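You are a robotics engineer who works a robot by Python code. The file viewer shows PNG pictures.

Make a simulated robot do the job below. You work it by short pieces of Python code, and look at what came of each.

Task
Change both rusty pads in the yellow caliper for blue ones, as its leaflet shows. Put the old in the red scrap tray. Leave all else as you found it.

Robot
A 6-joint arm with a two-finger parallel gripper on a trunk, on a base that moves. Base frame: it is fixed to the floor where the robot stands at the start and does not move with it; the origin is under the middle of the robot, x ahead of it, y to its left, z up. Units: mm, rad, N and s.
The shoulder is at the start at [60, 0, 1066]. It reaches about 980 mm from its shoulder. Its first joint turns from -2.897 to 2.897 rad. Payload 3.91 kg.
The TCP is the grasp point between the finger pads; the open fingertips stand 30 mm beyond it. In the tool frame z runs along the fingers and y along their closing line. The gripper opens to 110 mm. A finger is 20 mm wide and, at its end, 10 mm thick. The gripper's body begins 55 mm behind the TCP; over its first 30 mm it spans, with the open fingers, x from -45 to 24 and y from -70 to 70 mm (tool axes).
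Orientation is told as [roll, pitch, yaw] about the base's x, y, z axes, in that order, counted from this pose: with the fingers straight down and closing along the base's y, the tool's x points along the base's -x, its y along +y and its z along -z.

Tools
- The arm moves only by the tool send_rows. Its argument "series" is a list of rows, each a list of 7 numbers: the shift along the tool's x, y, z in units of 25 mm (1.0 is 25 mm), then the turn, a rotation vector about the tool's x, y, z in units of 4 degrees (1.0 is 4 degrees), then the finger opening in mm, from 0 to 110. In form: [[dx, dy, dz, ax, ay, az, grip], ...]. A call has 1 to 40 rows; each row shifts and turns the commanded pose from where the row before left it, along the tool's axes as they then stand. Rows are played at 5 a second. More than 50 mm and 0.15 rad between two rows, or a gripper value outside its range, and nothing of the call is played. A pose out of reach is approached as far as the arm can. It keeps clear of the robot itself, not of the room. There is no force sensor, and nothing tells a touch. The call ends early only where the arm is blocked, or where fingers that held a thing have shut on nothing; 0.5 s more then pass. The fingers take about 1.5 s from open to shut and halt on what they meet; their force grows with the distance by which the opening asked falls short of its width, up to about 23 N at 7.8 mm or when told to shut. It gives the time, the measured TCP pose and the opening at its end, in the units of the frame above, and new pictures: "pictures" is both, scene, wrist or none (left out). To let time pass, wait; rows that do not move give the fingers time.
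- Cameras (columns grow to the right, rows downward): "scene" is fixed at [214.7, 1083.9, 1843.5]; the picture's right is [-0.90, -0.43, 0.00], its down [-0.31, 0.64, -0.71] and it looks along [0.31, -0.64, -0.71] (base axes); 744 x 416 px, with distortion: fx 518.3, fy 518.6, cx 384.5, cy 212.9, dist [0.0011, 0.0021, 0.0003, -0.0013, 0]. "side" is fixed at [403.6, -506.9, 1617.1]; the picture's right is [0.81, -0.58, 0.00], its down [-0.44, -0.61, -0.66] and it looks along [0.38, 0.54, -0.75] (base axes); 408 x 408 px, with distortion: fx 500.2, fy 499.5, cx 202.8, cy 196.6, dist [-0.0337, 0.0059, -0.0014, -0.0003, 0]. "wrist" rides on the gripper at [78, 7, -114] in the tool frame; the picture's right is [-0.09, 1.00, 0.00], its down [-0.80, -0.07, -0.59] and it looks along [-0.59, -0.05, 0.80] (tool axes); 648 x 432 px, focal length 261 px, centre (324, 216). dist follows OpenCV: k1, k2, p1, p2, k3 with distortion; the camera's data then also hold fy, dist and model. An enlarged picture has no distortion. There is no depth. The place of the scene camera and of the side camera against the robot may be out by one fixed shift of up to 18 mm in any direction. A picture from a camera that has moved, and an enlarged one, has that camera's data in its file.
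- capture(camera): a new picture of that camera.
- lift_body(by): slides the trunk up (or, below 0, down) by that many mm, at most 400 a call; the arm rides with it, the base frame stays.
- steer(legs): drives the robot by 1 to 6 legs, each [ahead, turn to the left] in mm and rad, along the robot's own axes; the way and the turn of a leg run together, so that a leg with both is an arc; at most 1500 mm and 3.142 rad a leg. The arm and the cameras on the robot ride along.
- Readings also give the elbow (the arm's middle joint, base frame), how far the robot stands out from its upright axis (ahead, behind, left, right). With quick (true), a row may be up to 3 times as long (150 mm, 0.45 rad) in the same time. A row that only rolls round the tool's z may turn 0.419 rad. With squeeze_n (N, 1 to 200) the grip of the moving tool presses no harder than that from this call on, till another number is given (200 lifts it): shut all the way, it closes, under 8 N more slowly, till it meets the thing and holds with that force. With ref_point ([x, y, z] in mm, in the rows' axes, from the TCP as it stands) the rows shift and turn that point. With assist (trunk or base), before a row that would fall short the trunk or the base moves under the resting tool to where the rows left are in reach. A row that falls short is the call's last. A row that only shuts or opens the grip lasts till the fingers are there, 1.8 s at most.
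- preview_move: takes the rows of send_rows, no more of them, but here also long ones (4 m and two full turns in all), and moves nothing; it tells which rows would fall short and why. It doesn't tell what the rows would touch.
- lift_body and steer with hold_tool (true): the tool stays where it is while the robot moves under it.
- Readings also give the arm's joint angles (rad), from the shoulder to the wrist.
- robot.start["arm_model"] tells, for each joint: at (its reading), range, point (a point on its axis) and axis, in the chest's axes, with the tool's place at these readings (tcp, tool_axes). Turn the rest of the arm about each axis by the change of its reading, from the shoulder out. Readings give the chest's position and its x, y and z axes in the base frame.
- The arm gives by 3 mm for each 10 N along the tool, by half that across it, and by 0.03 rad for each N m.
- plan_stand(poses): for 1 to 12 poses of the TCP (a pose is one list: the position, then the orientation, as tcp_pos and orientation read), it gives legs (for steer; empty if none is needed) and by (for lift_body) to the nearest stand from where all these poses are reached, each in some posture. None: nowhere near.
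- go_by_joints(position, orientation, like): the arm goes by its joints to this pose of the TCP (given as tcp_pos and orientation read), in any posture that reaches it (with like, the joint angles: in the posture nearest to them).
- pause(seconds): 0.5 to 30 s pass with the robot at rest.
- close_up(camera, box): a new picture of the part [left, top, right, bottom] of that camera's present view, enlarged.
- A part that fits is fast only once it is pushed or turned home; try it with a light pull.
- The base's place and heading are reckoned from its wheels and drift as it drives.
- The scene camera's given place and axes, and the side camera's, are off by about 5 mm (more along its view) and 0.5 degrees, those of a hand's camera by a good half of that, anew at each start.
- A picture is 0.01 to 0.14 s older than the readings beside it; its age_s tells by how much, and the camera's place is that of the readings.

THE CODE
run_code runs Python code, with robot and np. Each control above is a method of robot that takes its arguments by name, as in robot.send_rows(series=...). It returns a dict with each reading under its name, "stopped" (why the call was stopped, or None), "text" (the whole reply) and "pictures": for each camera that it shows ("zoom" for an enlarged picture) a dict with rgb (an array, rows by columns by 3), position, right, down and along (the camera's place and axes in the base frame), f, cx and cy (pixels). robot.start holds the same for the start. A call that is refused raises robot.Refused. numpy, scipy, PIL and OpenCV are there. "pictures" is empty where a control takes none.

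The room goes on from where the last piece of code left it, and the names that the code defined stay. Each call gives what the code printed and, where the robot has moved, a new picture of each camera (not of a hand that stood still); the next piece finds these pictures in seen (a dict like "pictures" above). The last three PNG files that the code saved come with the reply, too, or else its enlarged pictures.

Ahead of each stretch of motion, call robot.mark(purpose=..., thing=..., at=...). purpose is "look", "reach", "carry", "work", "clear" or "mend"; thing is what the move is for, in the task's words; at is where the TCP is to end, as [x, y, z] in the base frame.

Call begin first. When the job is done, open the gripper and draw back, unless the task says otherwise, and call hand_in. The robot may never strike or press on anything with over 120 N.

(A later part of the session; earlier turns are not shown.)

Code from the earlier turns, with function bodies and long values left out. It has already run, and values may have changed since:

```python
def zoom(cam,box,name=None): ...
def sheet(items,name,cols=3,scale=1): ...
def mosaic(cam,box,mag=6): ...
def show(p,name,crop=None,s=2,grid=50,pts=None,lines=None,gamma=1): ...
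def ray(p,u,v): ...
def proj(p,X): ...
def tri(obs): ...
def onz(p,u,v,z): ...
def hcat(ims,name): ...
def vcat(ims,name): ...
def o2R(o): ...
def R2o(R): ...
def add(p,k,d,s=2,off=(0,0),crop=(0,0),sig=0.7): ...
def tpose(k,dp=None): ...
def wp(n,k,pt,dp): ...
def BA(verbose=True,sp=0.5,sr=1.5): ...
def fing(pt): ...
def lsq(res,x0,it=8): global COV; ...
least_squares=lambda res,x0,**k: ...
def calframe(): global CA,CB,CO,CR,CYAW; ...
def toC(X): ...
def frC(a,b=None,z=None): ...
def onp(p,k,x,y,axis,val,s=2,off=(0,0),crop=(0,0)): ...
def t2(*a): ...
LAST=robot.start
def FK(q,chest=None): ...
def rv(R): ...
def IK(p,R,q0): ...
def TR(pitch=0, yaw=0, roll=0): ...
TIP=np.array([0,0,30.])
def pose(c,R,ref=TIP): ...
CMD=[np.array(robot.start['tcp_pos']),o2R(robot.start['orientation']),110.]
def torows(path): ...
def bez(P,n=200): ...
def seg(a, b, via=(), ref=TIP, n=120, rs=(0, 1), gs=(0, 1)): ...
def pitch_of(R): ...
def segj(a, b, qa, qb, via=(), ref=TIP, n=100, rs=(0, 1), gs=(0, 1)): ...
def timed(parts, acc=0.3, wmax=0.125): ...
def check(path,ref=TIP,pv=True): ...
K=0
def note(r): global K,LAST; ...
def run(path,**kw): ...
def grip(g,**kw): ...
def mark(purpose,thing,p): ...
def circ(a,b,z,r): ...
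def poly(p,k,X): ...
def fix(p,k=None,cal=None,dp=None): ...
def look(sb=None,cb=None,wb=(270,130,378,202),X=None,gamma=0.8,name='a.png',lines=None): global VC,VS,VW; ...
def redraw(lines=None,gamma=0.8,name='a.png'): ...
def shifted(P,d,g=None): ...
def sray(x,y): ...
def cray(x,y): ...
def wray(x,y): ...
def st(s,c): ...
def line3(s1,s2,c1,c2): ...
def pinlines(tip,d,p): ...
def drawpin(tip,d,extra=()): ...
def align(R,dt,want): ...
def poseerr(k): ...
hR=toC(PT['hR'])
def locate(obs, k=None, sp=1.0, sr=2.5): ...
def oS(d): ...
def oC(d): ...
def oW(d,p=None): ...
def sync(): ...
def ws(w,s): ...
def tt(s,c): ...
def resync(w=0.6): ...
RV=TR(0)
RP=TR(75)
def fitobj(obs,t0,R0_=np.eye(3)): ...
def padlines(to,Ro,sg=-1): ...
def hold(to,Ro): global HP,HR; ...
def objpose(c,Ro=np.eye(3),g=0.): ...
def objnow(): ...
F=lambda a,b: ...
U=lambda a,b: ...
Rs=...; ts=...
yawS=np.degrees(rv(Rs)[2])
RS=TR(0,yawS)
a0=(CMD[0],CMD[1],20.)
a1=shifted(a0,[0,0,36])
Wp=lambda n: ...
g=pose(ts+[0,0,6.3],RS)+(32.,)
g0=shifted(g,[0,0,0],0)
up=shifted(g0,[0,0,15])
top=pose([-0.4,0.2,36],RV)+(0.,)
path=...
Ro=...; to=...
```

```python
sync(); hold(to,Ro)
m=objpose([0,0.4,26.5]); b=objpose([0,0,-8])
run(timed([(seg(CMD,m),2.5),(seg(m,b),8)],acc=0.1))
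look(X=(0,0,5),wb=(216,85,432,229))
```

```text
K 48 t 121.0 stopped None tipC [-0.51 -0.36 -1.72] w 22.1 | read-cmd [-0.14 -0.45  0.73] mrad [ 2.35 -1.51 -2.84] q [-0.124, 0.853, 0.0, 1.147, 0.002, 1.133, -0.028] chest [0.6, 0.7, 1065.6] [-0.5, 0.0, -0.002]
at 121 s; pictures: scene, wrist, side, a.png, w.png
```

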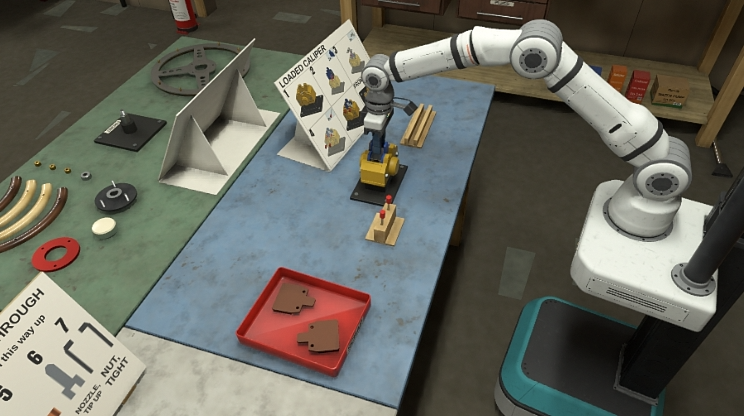

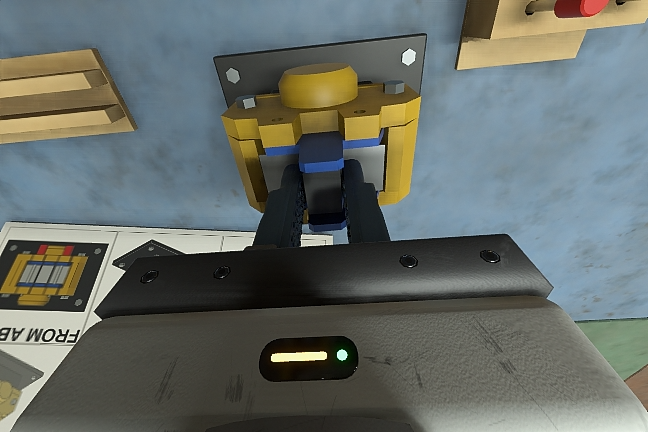

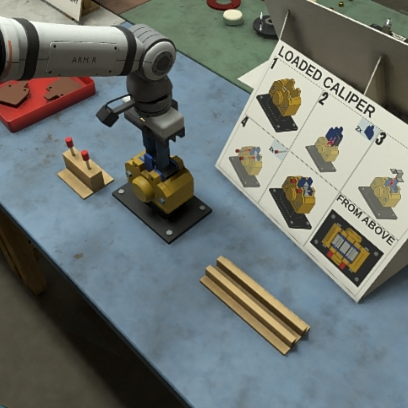

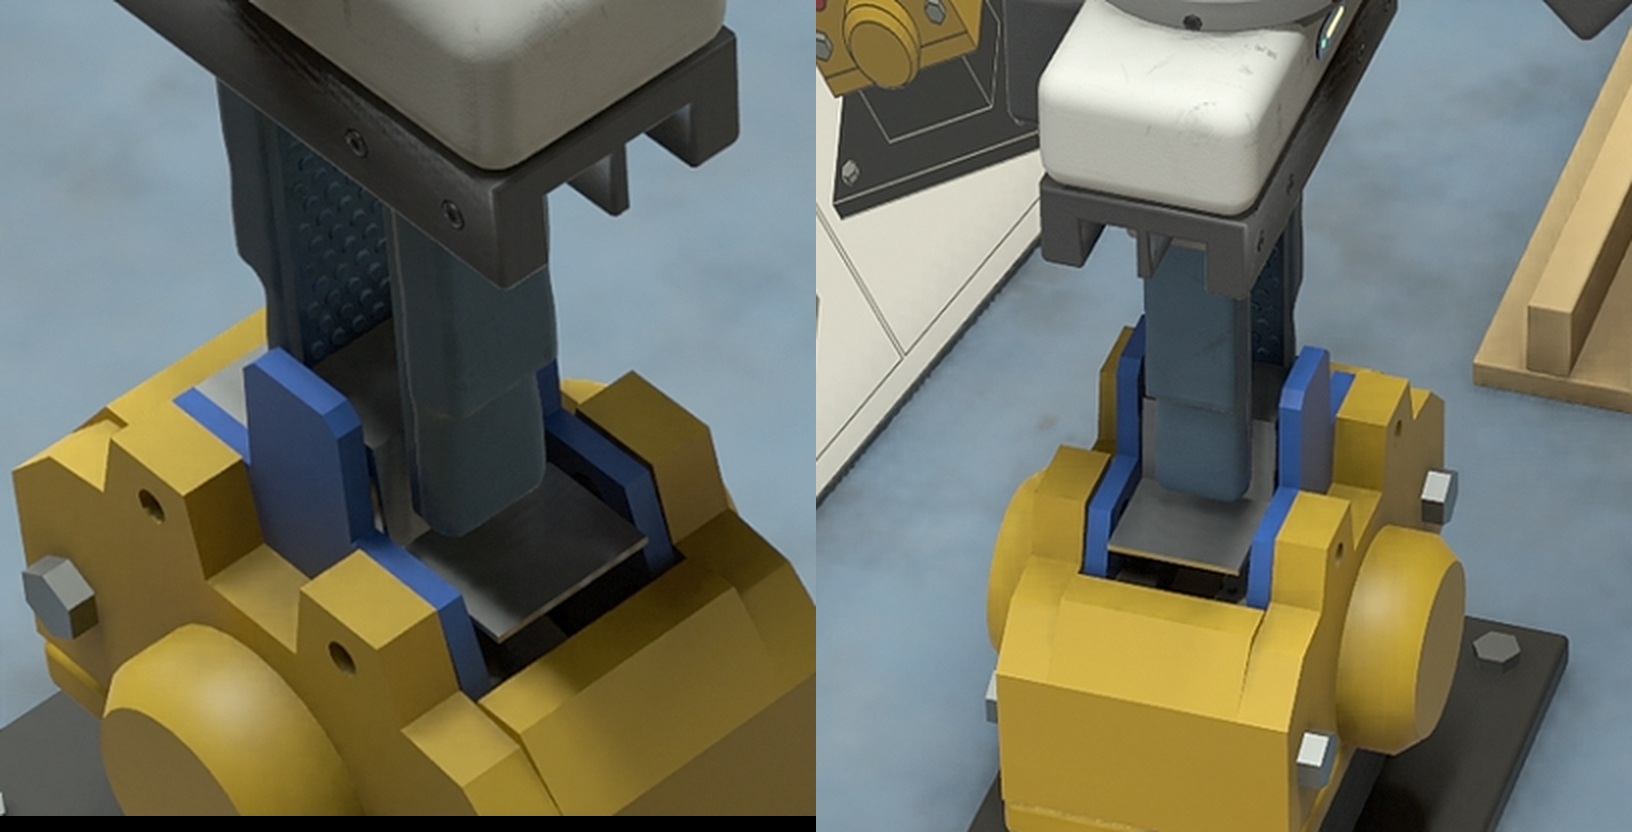

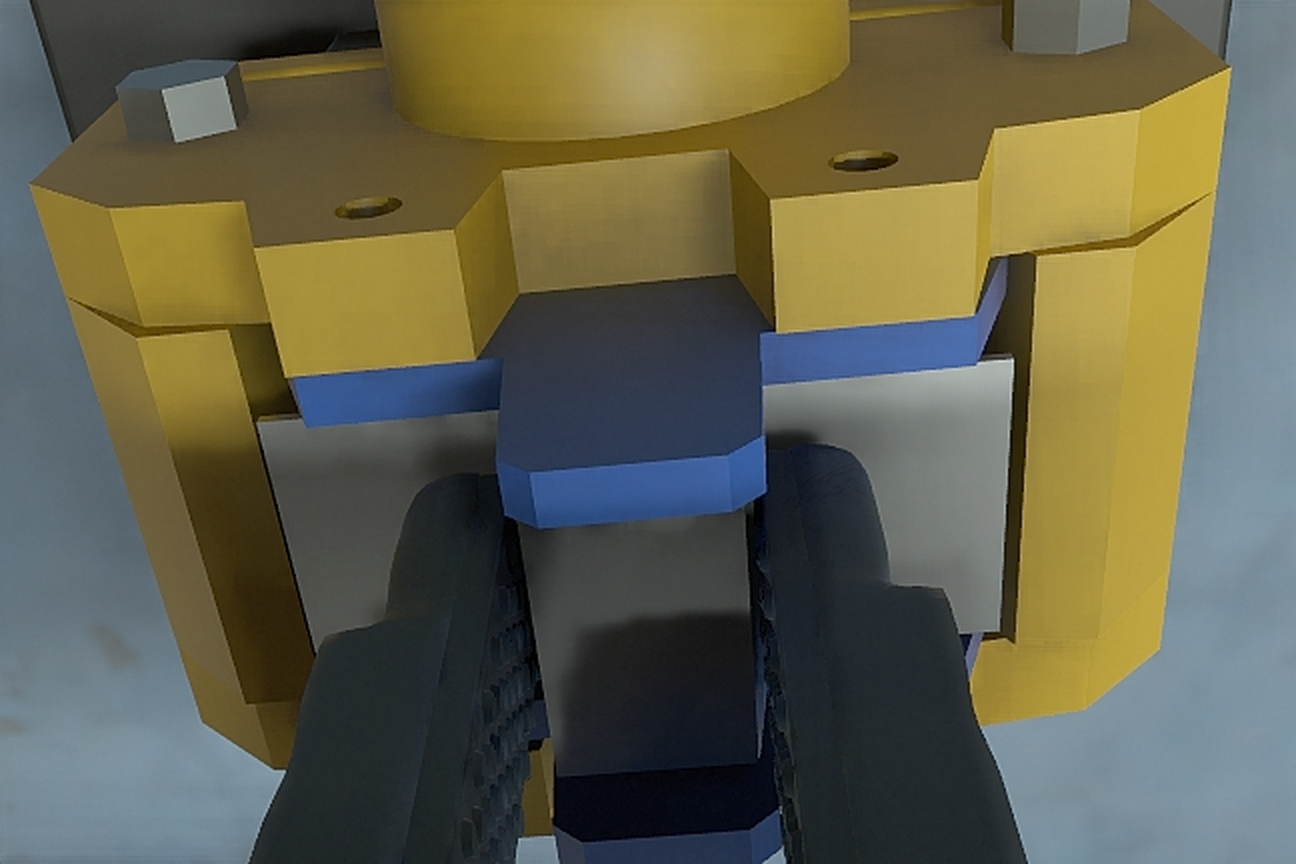

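```python
locate(oW({'NRnr':(254,248),'NRnl':(455,230),'NRfl':(475,359),'NRfr':(285,377),'NLnr':(771,199),'NLnl':(978,180),'NLfl':(975,315),'NLfr':(776,332),'WsR':(30,183),'WsL':(1230,68)}))
to,Ro=objnow(); sync()
m=objpose([0,0,-12]); b=objpose([0,0,-20.5])
run(timed([(seg(CMD,m),4),(seg(m,b),4)],acc=0.1))
look(X=(0,0,0),wb=(216,90,432,234))
```

```text
res [ 0.9 -0.7  0.4 -1.   0.2  0.4  0.1 -0.2  0.1  0.3  0.2  0.2 -1.1  0.1 -1.1  0.7 -0.7  1.3  0.8 -0.8] 
tip [-0.28 -0.27 -1.44] true-cmd (array([ 0.14, -0.29,  1.01]), array([ 2.29, -1.48, -1.48])) true-read [0.23 0.09 0.28]
object [ 0.15 -0.28 -6.99] [ 2.29 -1.48 -1.48]
K 49 t 122.4 stopped None tipC [ -0.09  -1.77 -14.82] w 22.1 | read-cmd [ 0.29 -1.63  0.13] mrad [-5.65 -1.5  -0.91] q [-0.124, 0.867, 0.0, 1.157, -0.005, 1.108, -0.024] chest [0.4, 0.7, 1065.6] [-0.5, 0.0, -0.002]
at 122 s; pictures: scene, wrist, side, a.png, w.png
```

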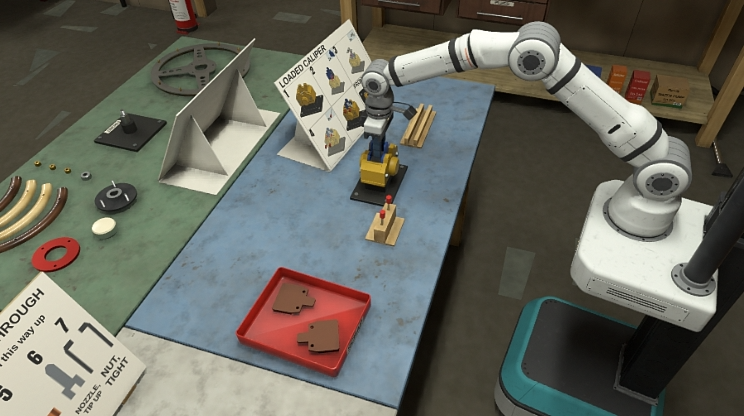

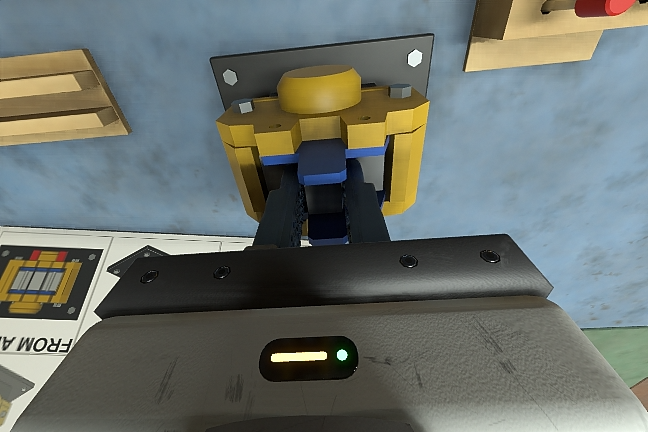

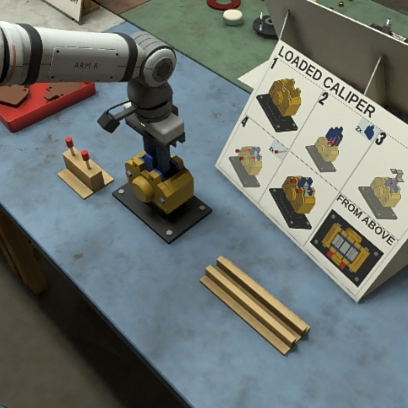

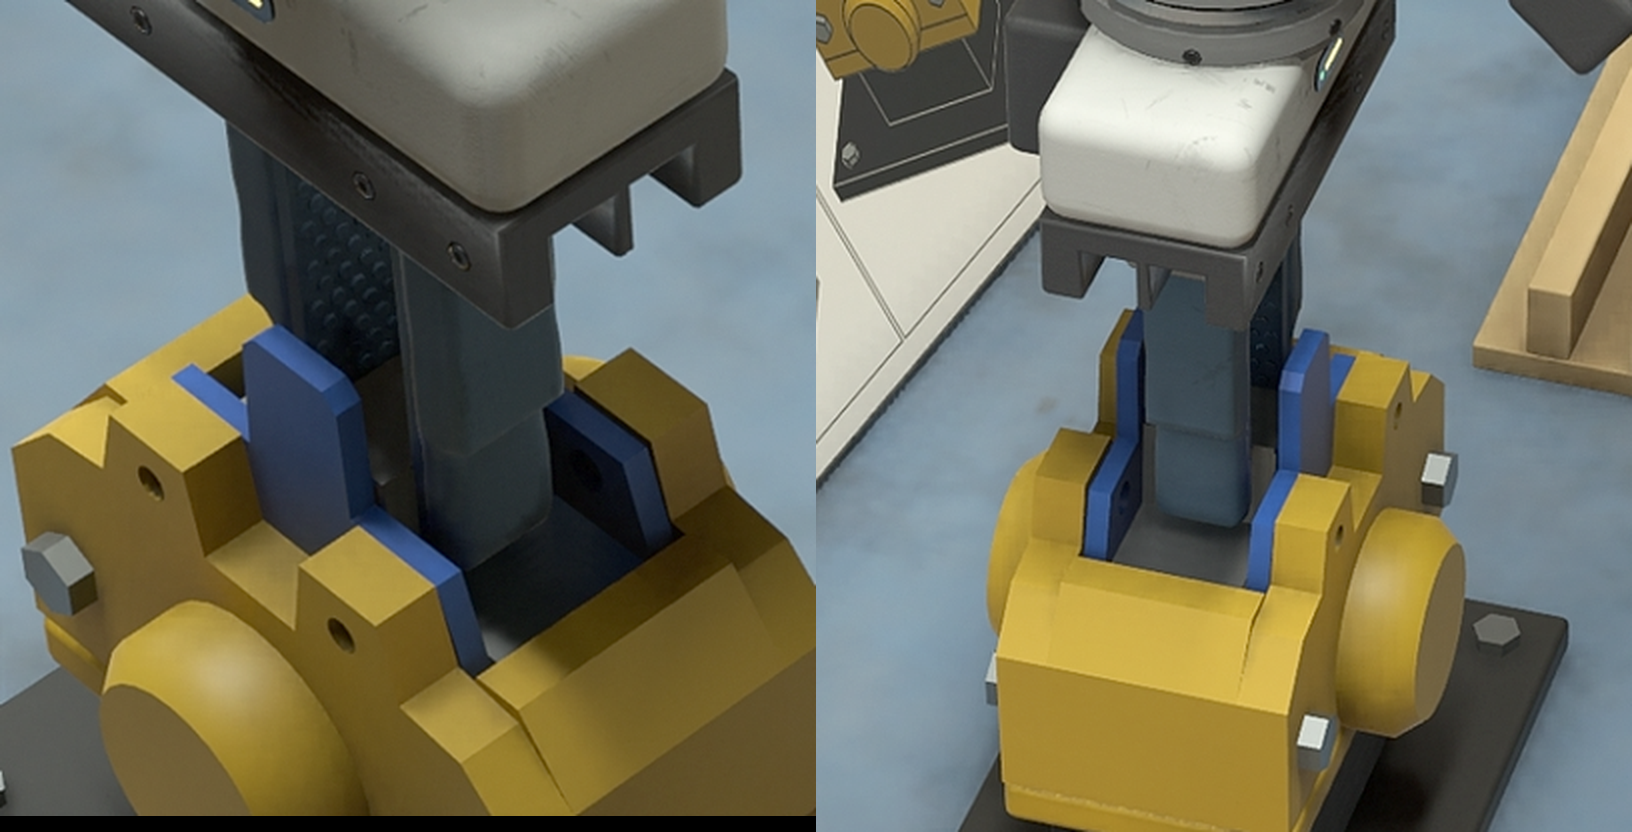

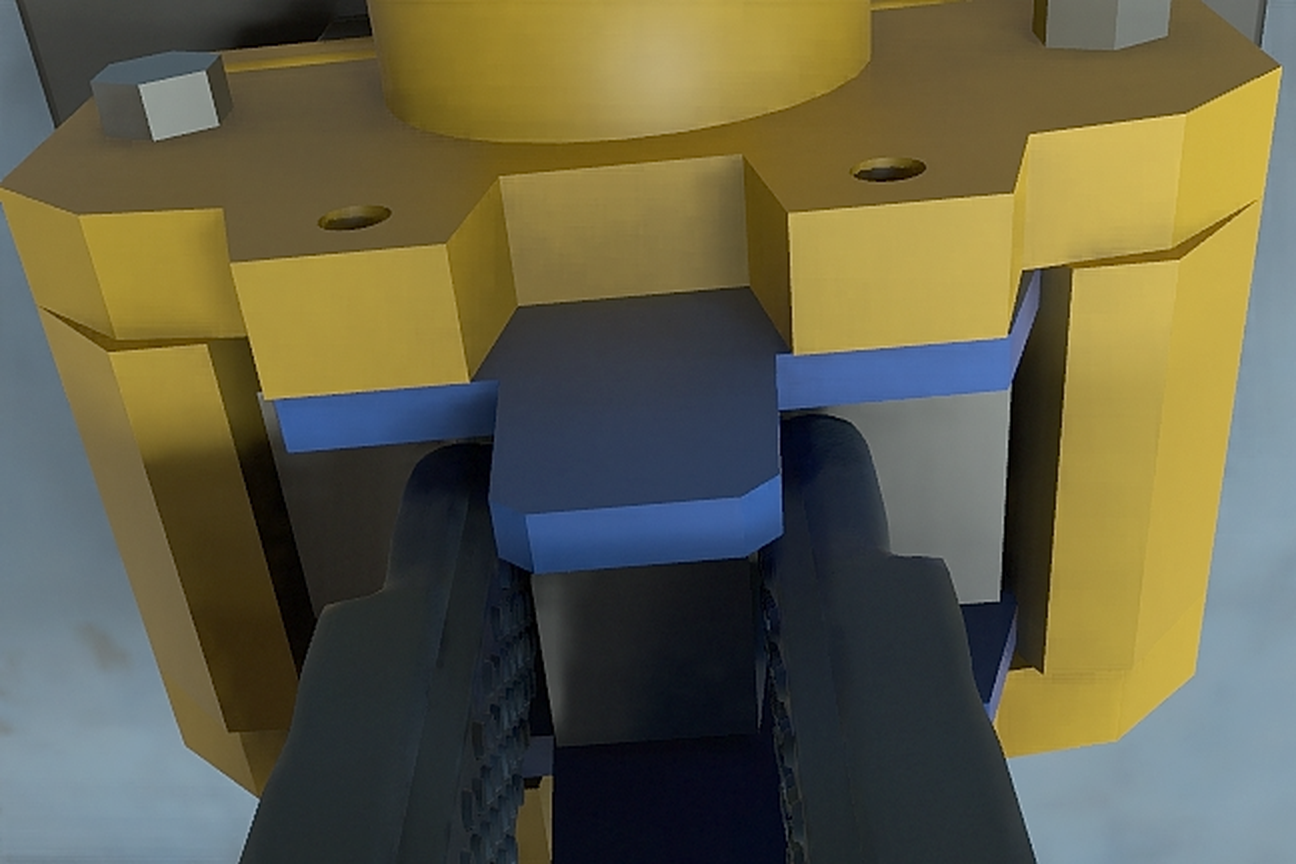

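```python
locate(oW({'NRnr':(230,263),'NRnl':(446,243),'NRfl':(468,382),'NRfr':(264,400),'NLnr':(789,212),'NLnl':(1014,192),'NLfl':(1008,337),'NLfr':(792,354),'WsL':(1282,67)}))
to,Ro=objnow(); sync()
headR=np.array([-72.25,143.63,-29.34]); headL=np.array([-72.8,198.44,-29.3])
RB=TR(-13.5)
if to[2]<-19.3:
    a0=(CMD[0],CMD[1],32.); a1=shifted(a0,[0,0,44]); top=pose([headR[0]+0.5,143,headR[2]+8],RB)+(26.,)
    mark('clear','spring in the caliper',a1[0]); grip(32)
    path=timed([(seg(a0,a1),16),(seg(a1,top,via=[(0,0,75),(-71,143,70)],rs=(0.1,0.9)),30)]); print([toC(p+R@TIP).round(0).tolist() for p,R,_ in path])
    mark('reach','right pin in the wooden block',pose(headR+[0,0,-13.5],RB)[0]); run(path)
look(X=(0,0,0),name='c.png'); VSc=VS
look(X=headR+[0,10,-10],wb=(243,100,405,208))
```

```text
res [ 0.2 -0.6  0.4  0.   0.3  0.1 -0.2 -0.2 -0.1  0.6  0.1  0.6 -0.8 -0.3 -0.5  0.6  0.7 -0.9] 
tip [  0.16  -0.98 -14.52] true-cmd (array([ 0.58, -1.  ,  0.43]), array([-3.87, -0.14, -1.29])) true-read [0.29 0.74 0.3 ]
object [  0.58  -1.02 -20.07] [-3.87 -0.14 -1.29]
K 50 t 123.2 stopped None tipC [  0.03  -1.69 -15.22] w 32.3 | read-cmd [-0.17 -0.66 -0.7 ] mrad [-1.78 -1.35 -1.62] q [-0.124, 0.867, 0.0, 1.157, -0.005, 1.107, -0.024] chest [0.5, 0.6, 1065.6] [-0.5, 0.0, -0.002]
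[[0.0, -1.0, -9.0], [0.0, -1.0, 5.0], [0.0, -1.0, 20.0], [-0.0, -0.0, 35.0], [-7.0, 13.0, 50.0], [-19.0, 38.0, 57.0], [-32.0, 63.0, 57.0], [-44.0, 88.0, 51.0], [-55.0, 111.0, 39.0], [-65.0, 130.0, 21.0], [-70.0, 140.0, -1.0], [-72.0, 143.0, -16.0], [-72.0, 143.0, -21.0]]
K 51 t 126.2 stopped None tipC [-72.91 142.67 -22.99] w 26.3 | read-cmd [-1.12 -0.37 -1.66] mrad [ 0.97  1.38 -1.05] q [-0.337, 0.869, 0.0, 1.197, 0.044, 1.307, 0.169] chest [0.6, 0.7, 1065.6] [-0.5, 0.0, -0.002]
at 126 s; pictures: scene, wrist, side, c.png, a.png, w.png
```

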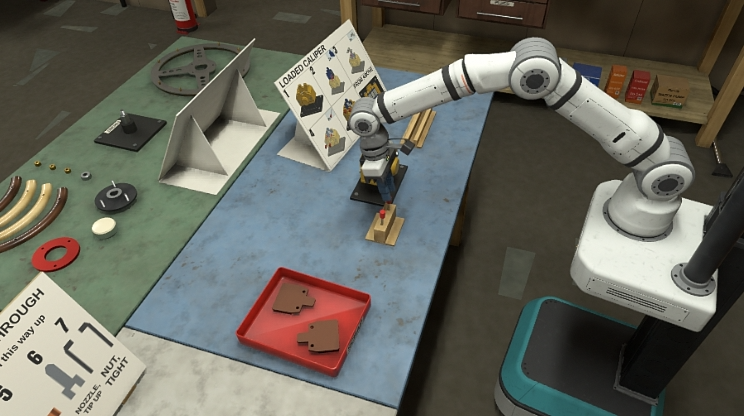

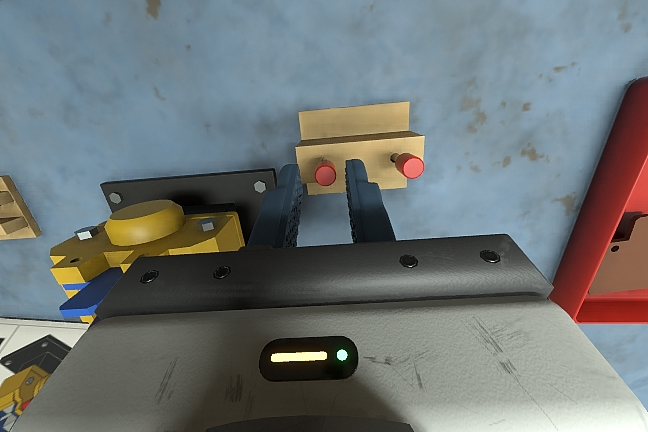

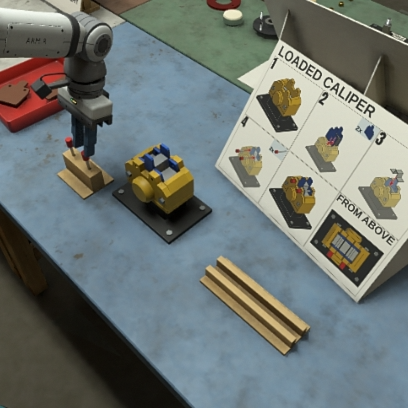

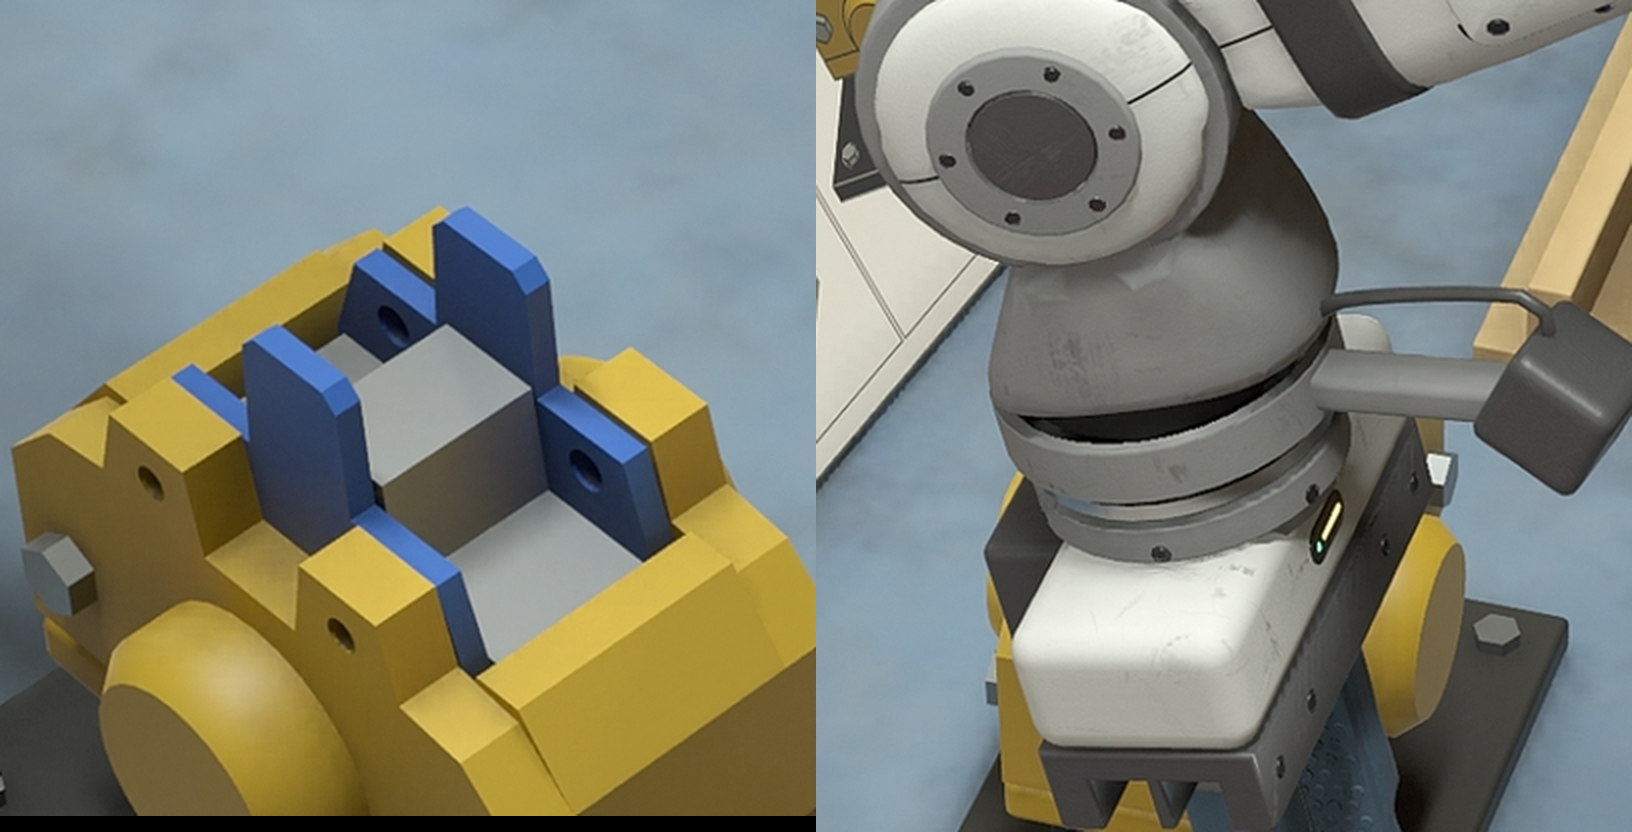

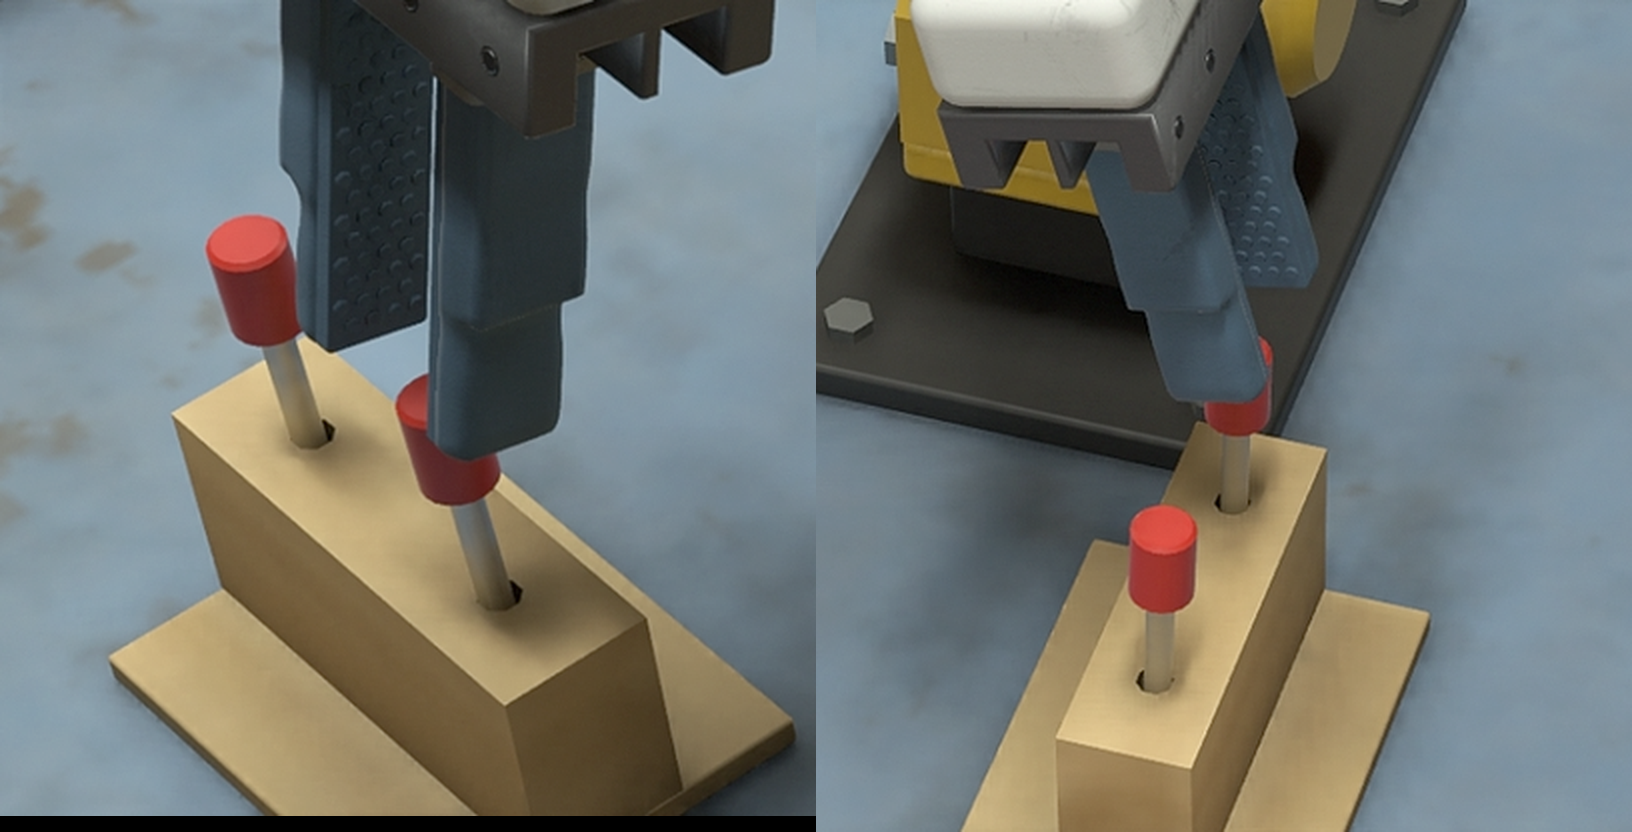

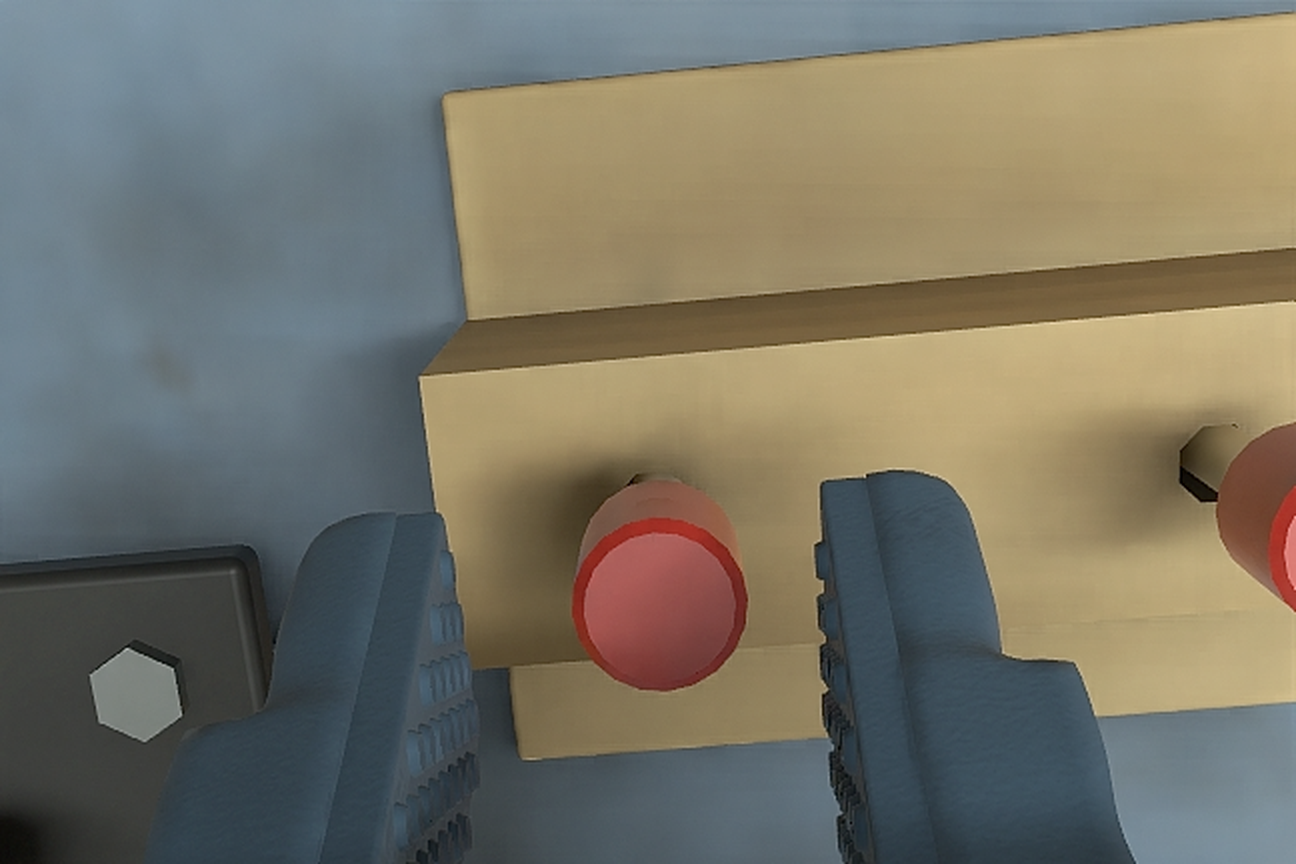

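```python
print('spring top',onp(VSc,K,531,388,0,15.9),onp(VSc,K,446,324,0,15.9))
locate(oW({'Knr':(419,377),'KBnr':(468,321),'bNL':(136,694),tuple(headR):(660,605)})+oS({'T+tp':(331,353),'T+tm':(426,320)})+oC({'T-tp':(1308,288)})); sync()
g=pose([-71.7,142.7,-43.0],RB)+(22.,); g0=shifted(g,[0,0,0],0); up=shifted(g0,[-0.4,-0.5,52])
run(timed([(seg(CMD,g),9)],acc=0.2)+[g0])
if 11<LAST['width']<14.5:
    mark('carry','right pin into its hole in the caliper',pose([-40,-23.1,-9],RP)[0])
    run(timed([(seg(CMD,up),13)],acc=0.17))
look(X=hR+[0,0,35],wb=(243,90,405,198))
```

```text
spring top [ 15.9  -11.13   1.73] [15.9   9.2   1.66]
res [-0.8 -0.9  0.5 -0.  -0.1  0.4  0.4  1.6 -0.5 -0.3  1.8 -0.8 -0.7 -0.4] 
tip [-73.4  142.47 -23.27] true-cmd (array([-1.65, -0.53, -1.93]), array([ 0.29,  1.75, -0.75])) true-read [-0.48 -0.18 -0.29]
K 52 t 128.0 stopped None tipC [-72.7  143.28 -41.99] w 12.9 | read-cmd [-0.96  0.61  1.  ] mrad [-0.97  1.38 -0.59] q [-0.339, 0.897, 0.0, 1.199, 0.044, 1.279, 0.169] chest [0.5, 0.6, 1065.6] [-0.5, 0.0, -0.002]
K 53 t 129.5 stopped None tipC [-71.35 143.54   9.91] w 12.9 | read-cmd [0.79 1.3  0.9 ] mrad [ 0.97  1.38 -1.05] q [-0.337, 0.841, 0.0, 1.157, 0.044, 1.375, 0.171] chest [0.5, 0.7, 1065.6] [-0.5, 0.0, -0.002]
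at 130 s; pictures: scene, wrist, side, a.png, w.png
```

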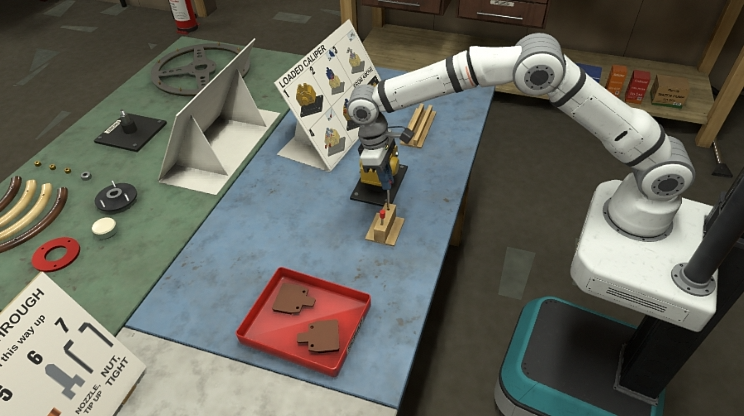

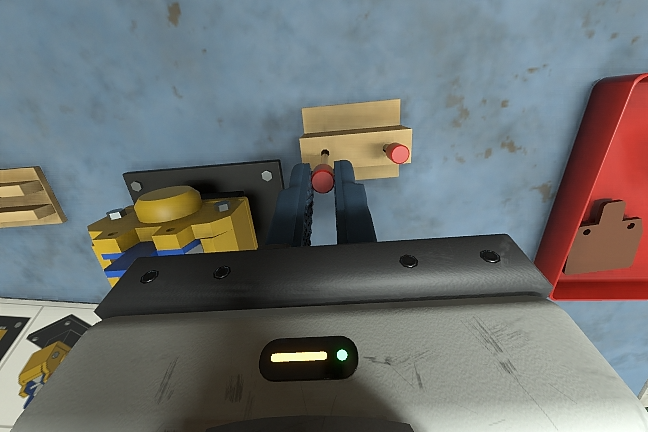

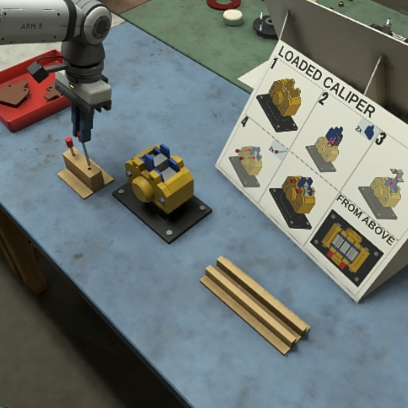

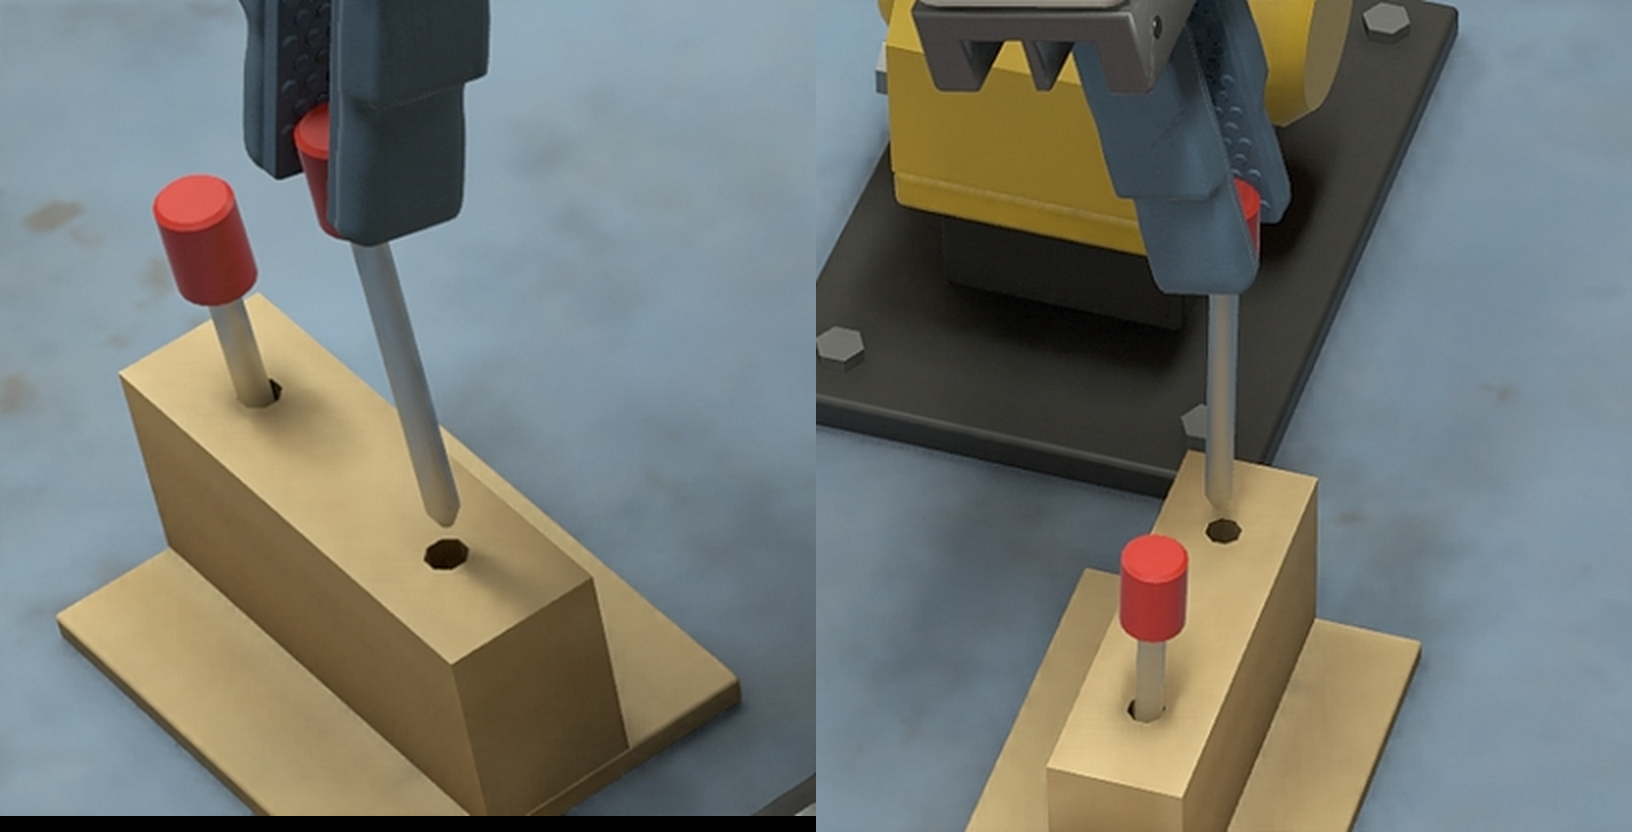

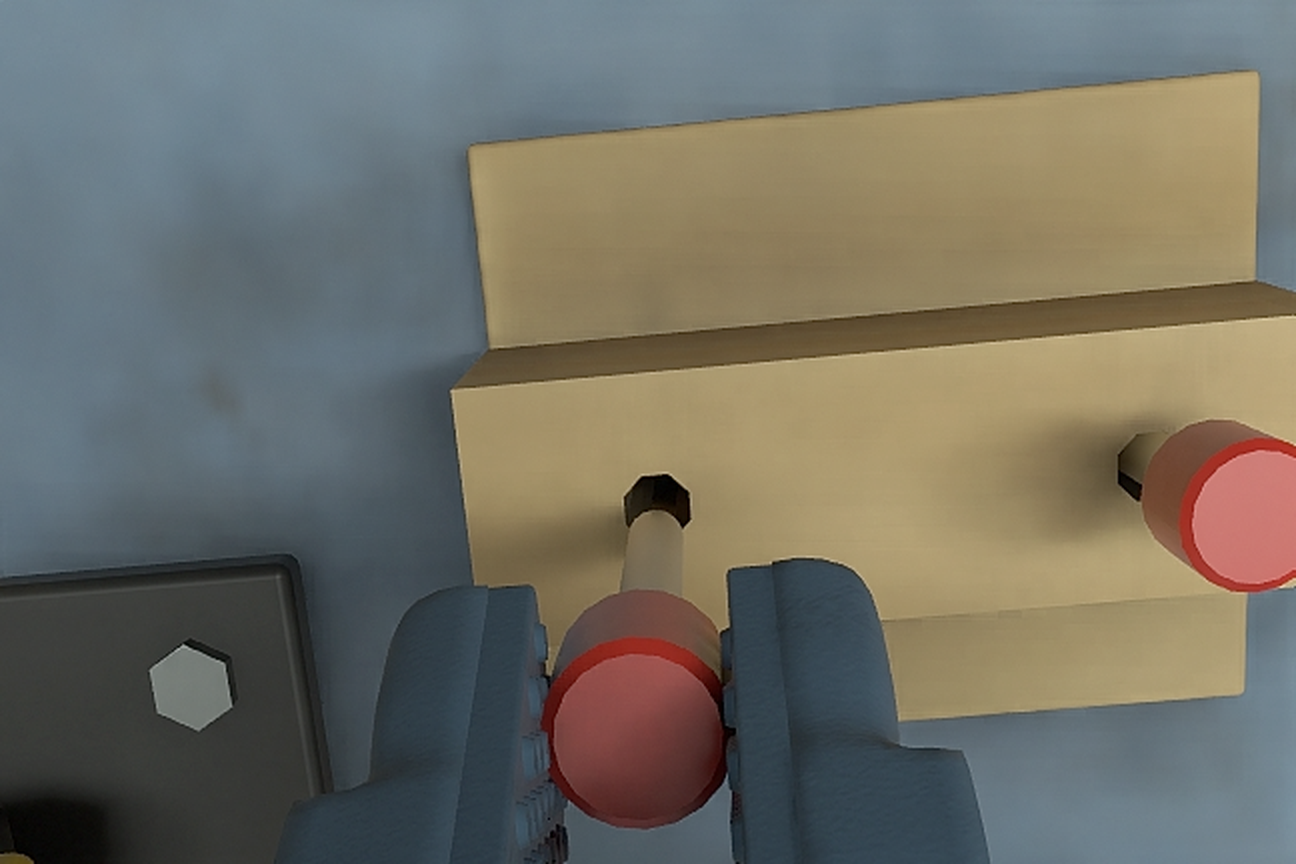

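```python
locate(oW({'hR':(657,506),'Knr':(451,390),'KBnr':(489,349),'KBnl':(1256,280),'bNL':(191,687)})+oS({'T+tp':(278,180)})); sync()
tip,e=st((448,525),(1219,509)); d=line3((448,525),(370,247),(1219,509),(1224,296)); print(tip,e,d*1e3)
PTIP=(frC(tip)-CMD[0])@CMD[1]; PDIR=(CR@d)@CMD[1]; print(PTIP,PDIR*1e3)
RI=align(RP,PDIR,[1,0,0]); b=pose([-41,-23.1,-9],RI,PTIP)+(0.,)
qa,_=IK(CMD[0],CMD[1],LAST['joint angles']); qb,e=IK(b[0],b[1],[-0.03,0.64,0,2.42,-0.13,-1.22,0]); print(qb,e)
path=timed([(segj(CMD,b,qa,qb,via=[hR+[0,0,40],(-78,135,-10),(-85,-23,-3)],ref=PTIP,rs=(0.08,0.97)),28)],acc=0.25,wmax=0.115); check(path,PTIP)
if np.linalg.norm(PTIP-[-19.5,0,106.5])<3.5:
    run(path); look(X=(-70,-23,-9),wb=(270,120,378,192))
```

```text
res [ 0.6  0.4 -0.7 -0.8  0.9  0.3  0.1 -0.3 -0.5  0.3 -0.7 -0.4] 
tip [-70.84 142.47   9.14] true-cmd (array([1.26, 0.27, 0.14]), array([ 1.66,  1.14, -0.76])) true-read [ 0.5  -1.08 -0.77]
[-69.01 141.81 -70.65] 0.24 [  25.53  -16.03 -999.55]
[-20.5   -0.79 107.13] [-259.27  -17.67  965.64]
[-0.01  0.64  0.    2.42 -0.16 -1.23  0.01] 4.719895240118482e-13
[-69. 142. -66.] -14 0 [-0.33  0.84  0.    1.15  0.04  1.38  0.17] 0.0
[-70. 141. -58.] -12 0 [-0.34  0.8   0.    1.2   0.04  1.35  0.17] 0.0
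[-70. 140. -53.] -8 0 [-0.34  0.73  0.    1.31  0.03  1.24  0.16] 0.0
[-71. 136. -46.] -2 0 [-0.34  0.64  0.    1.45  0.02  1.08  0.15] 0.0
[-72. 131. -39.] 5 0 [-0.34  0.55  0.    1.6   0.    0.91  0.14] 0.0
[-73. 123. -33.] 11 0 [-0.33  0.47  0.    1.73 -0.01  0.75  0.13] 0.0
[-74. 112. -27.] 17 0 [-0.31  0.4   0.    1.86 -0.03  0.57  0.11] 0.0
[-75.  98. -22.] 24 0 [-0.29  0.35  0.    1.98 -0.04  0.4   0.1 ] 0.0
[-75.  83. -18.] 30 0 [-0.26  0.3   0.    2.1  -0.06  0.21  0.09] 0.0
[-74.  65. -14.] 37 0 [-0.23  0.28  0.    2.2  -0.07  0.02  0.08] 0.0
[-73.  47. -11.] 43 0 [-0.19  0.28  0.    2.29 -0.09 -0.18  0.07] 0.0
[-71.  29.  -9.] 50 0 [-0.15  0.3   0.    2.36 -0.1  -0.39  0.06] 0.0
[-67.  11.  -8.] 56 0 [-0.1   0.35  0.    2.42 -0.12 -0.61  0.05] 0.0
[-62.  -4.  -7.] 62 0 [-0.06  0.43  0.    2.45 -0.13 -0.83  0.04] 0.0
[-55. -15.  -7.] 68 0 [-0.03  0.52  0.    2.46 -0.15 -1.02  0.03] 0.0
[-50. -20.  -8.] 72 0 [-0.02  0.59  0.    2.45 -0.16 -1.16  0.02] 0.0
[-46. -22.  -8.] 75 0 [-0.01  0.63  0.    2.44 -0.16 -1.24  0.01] 0.0
[-41. -23.  -9.] 75 0 [-0.01  0.64  0.    2.42 -0.16 -1.23  0.01] 0.0
every row is in reach
K 54 t 133.5 stopped None tipC [-119.74  -22.29   -7.96] w 12.9 | read-cmd [1.06 1.34 0.8 ] mrad [-4.1  -1.62  4.05] q [-0.016, 0.634, 0.0, 2.424, -0.157, -1.225, 0.009] chest [0.6, 0.8, 1065.6] [-0.5, 0.0, -0.002]
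at 133 s; pictures: scene, wrist, side, a.png, w.png
```

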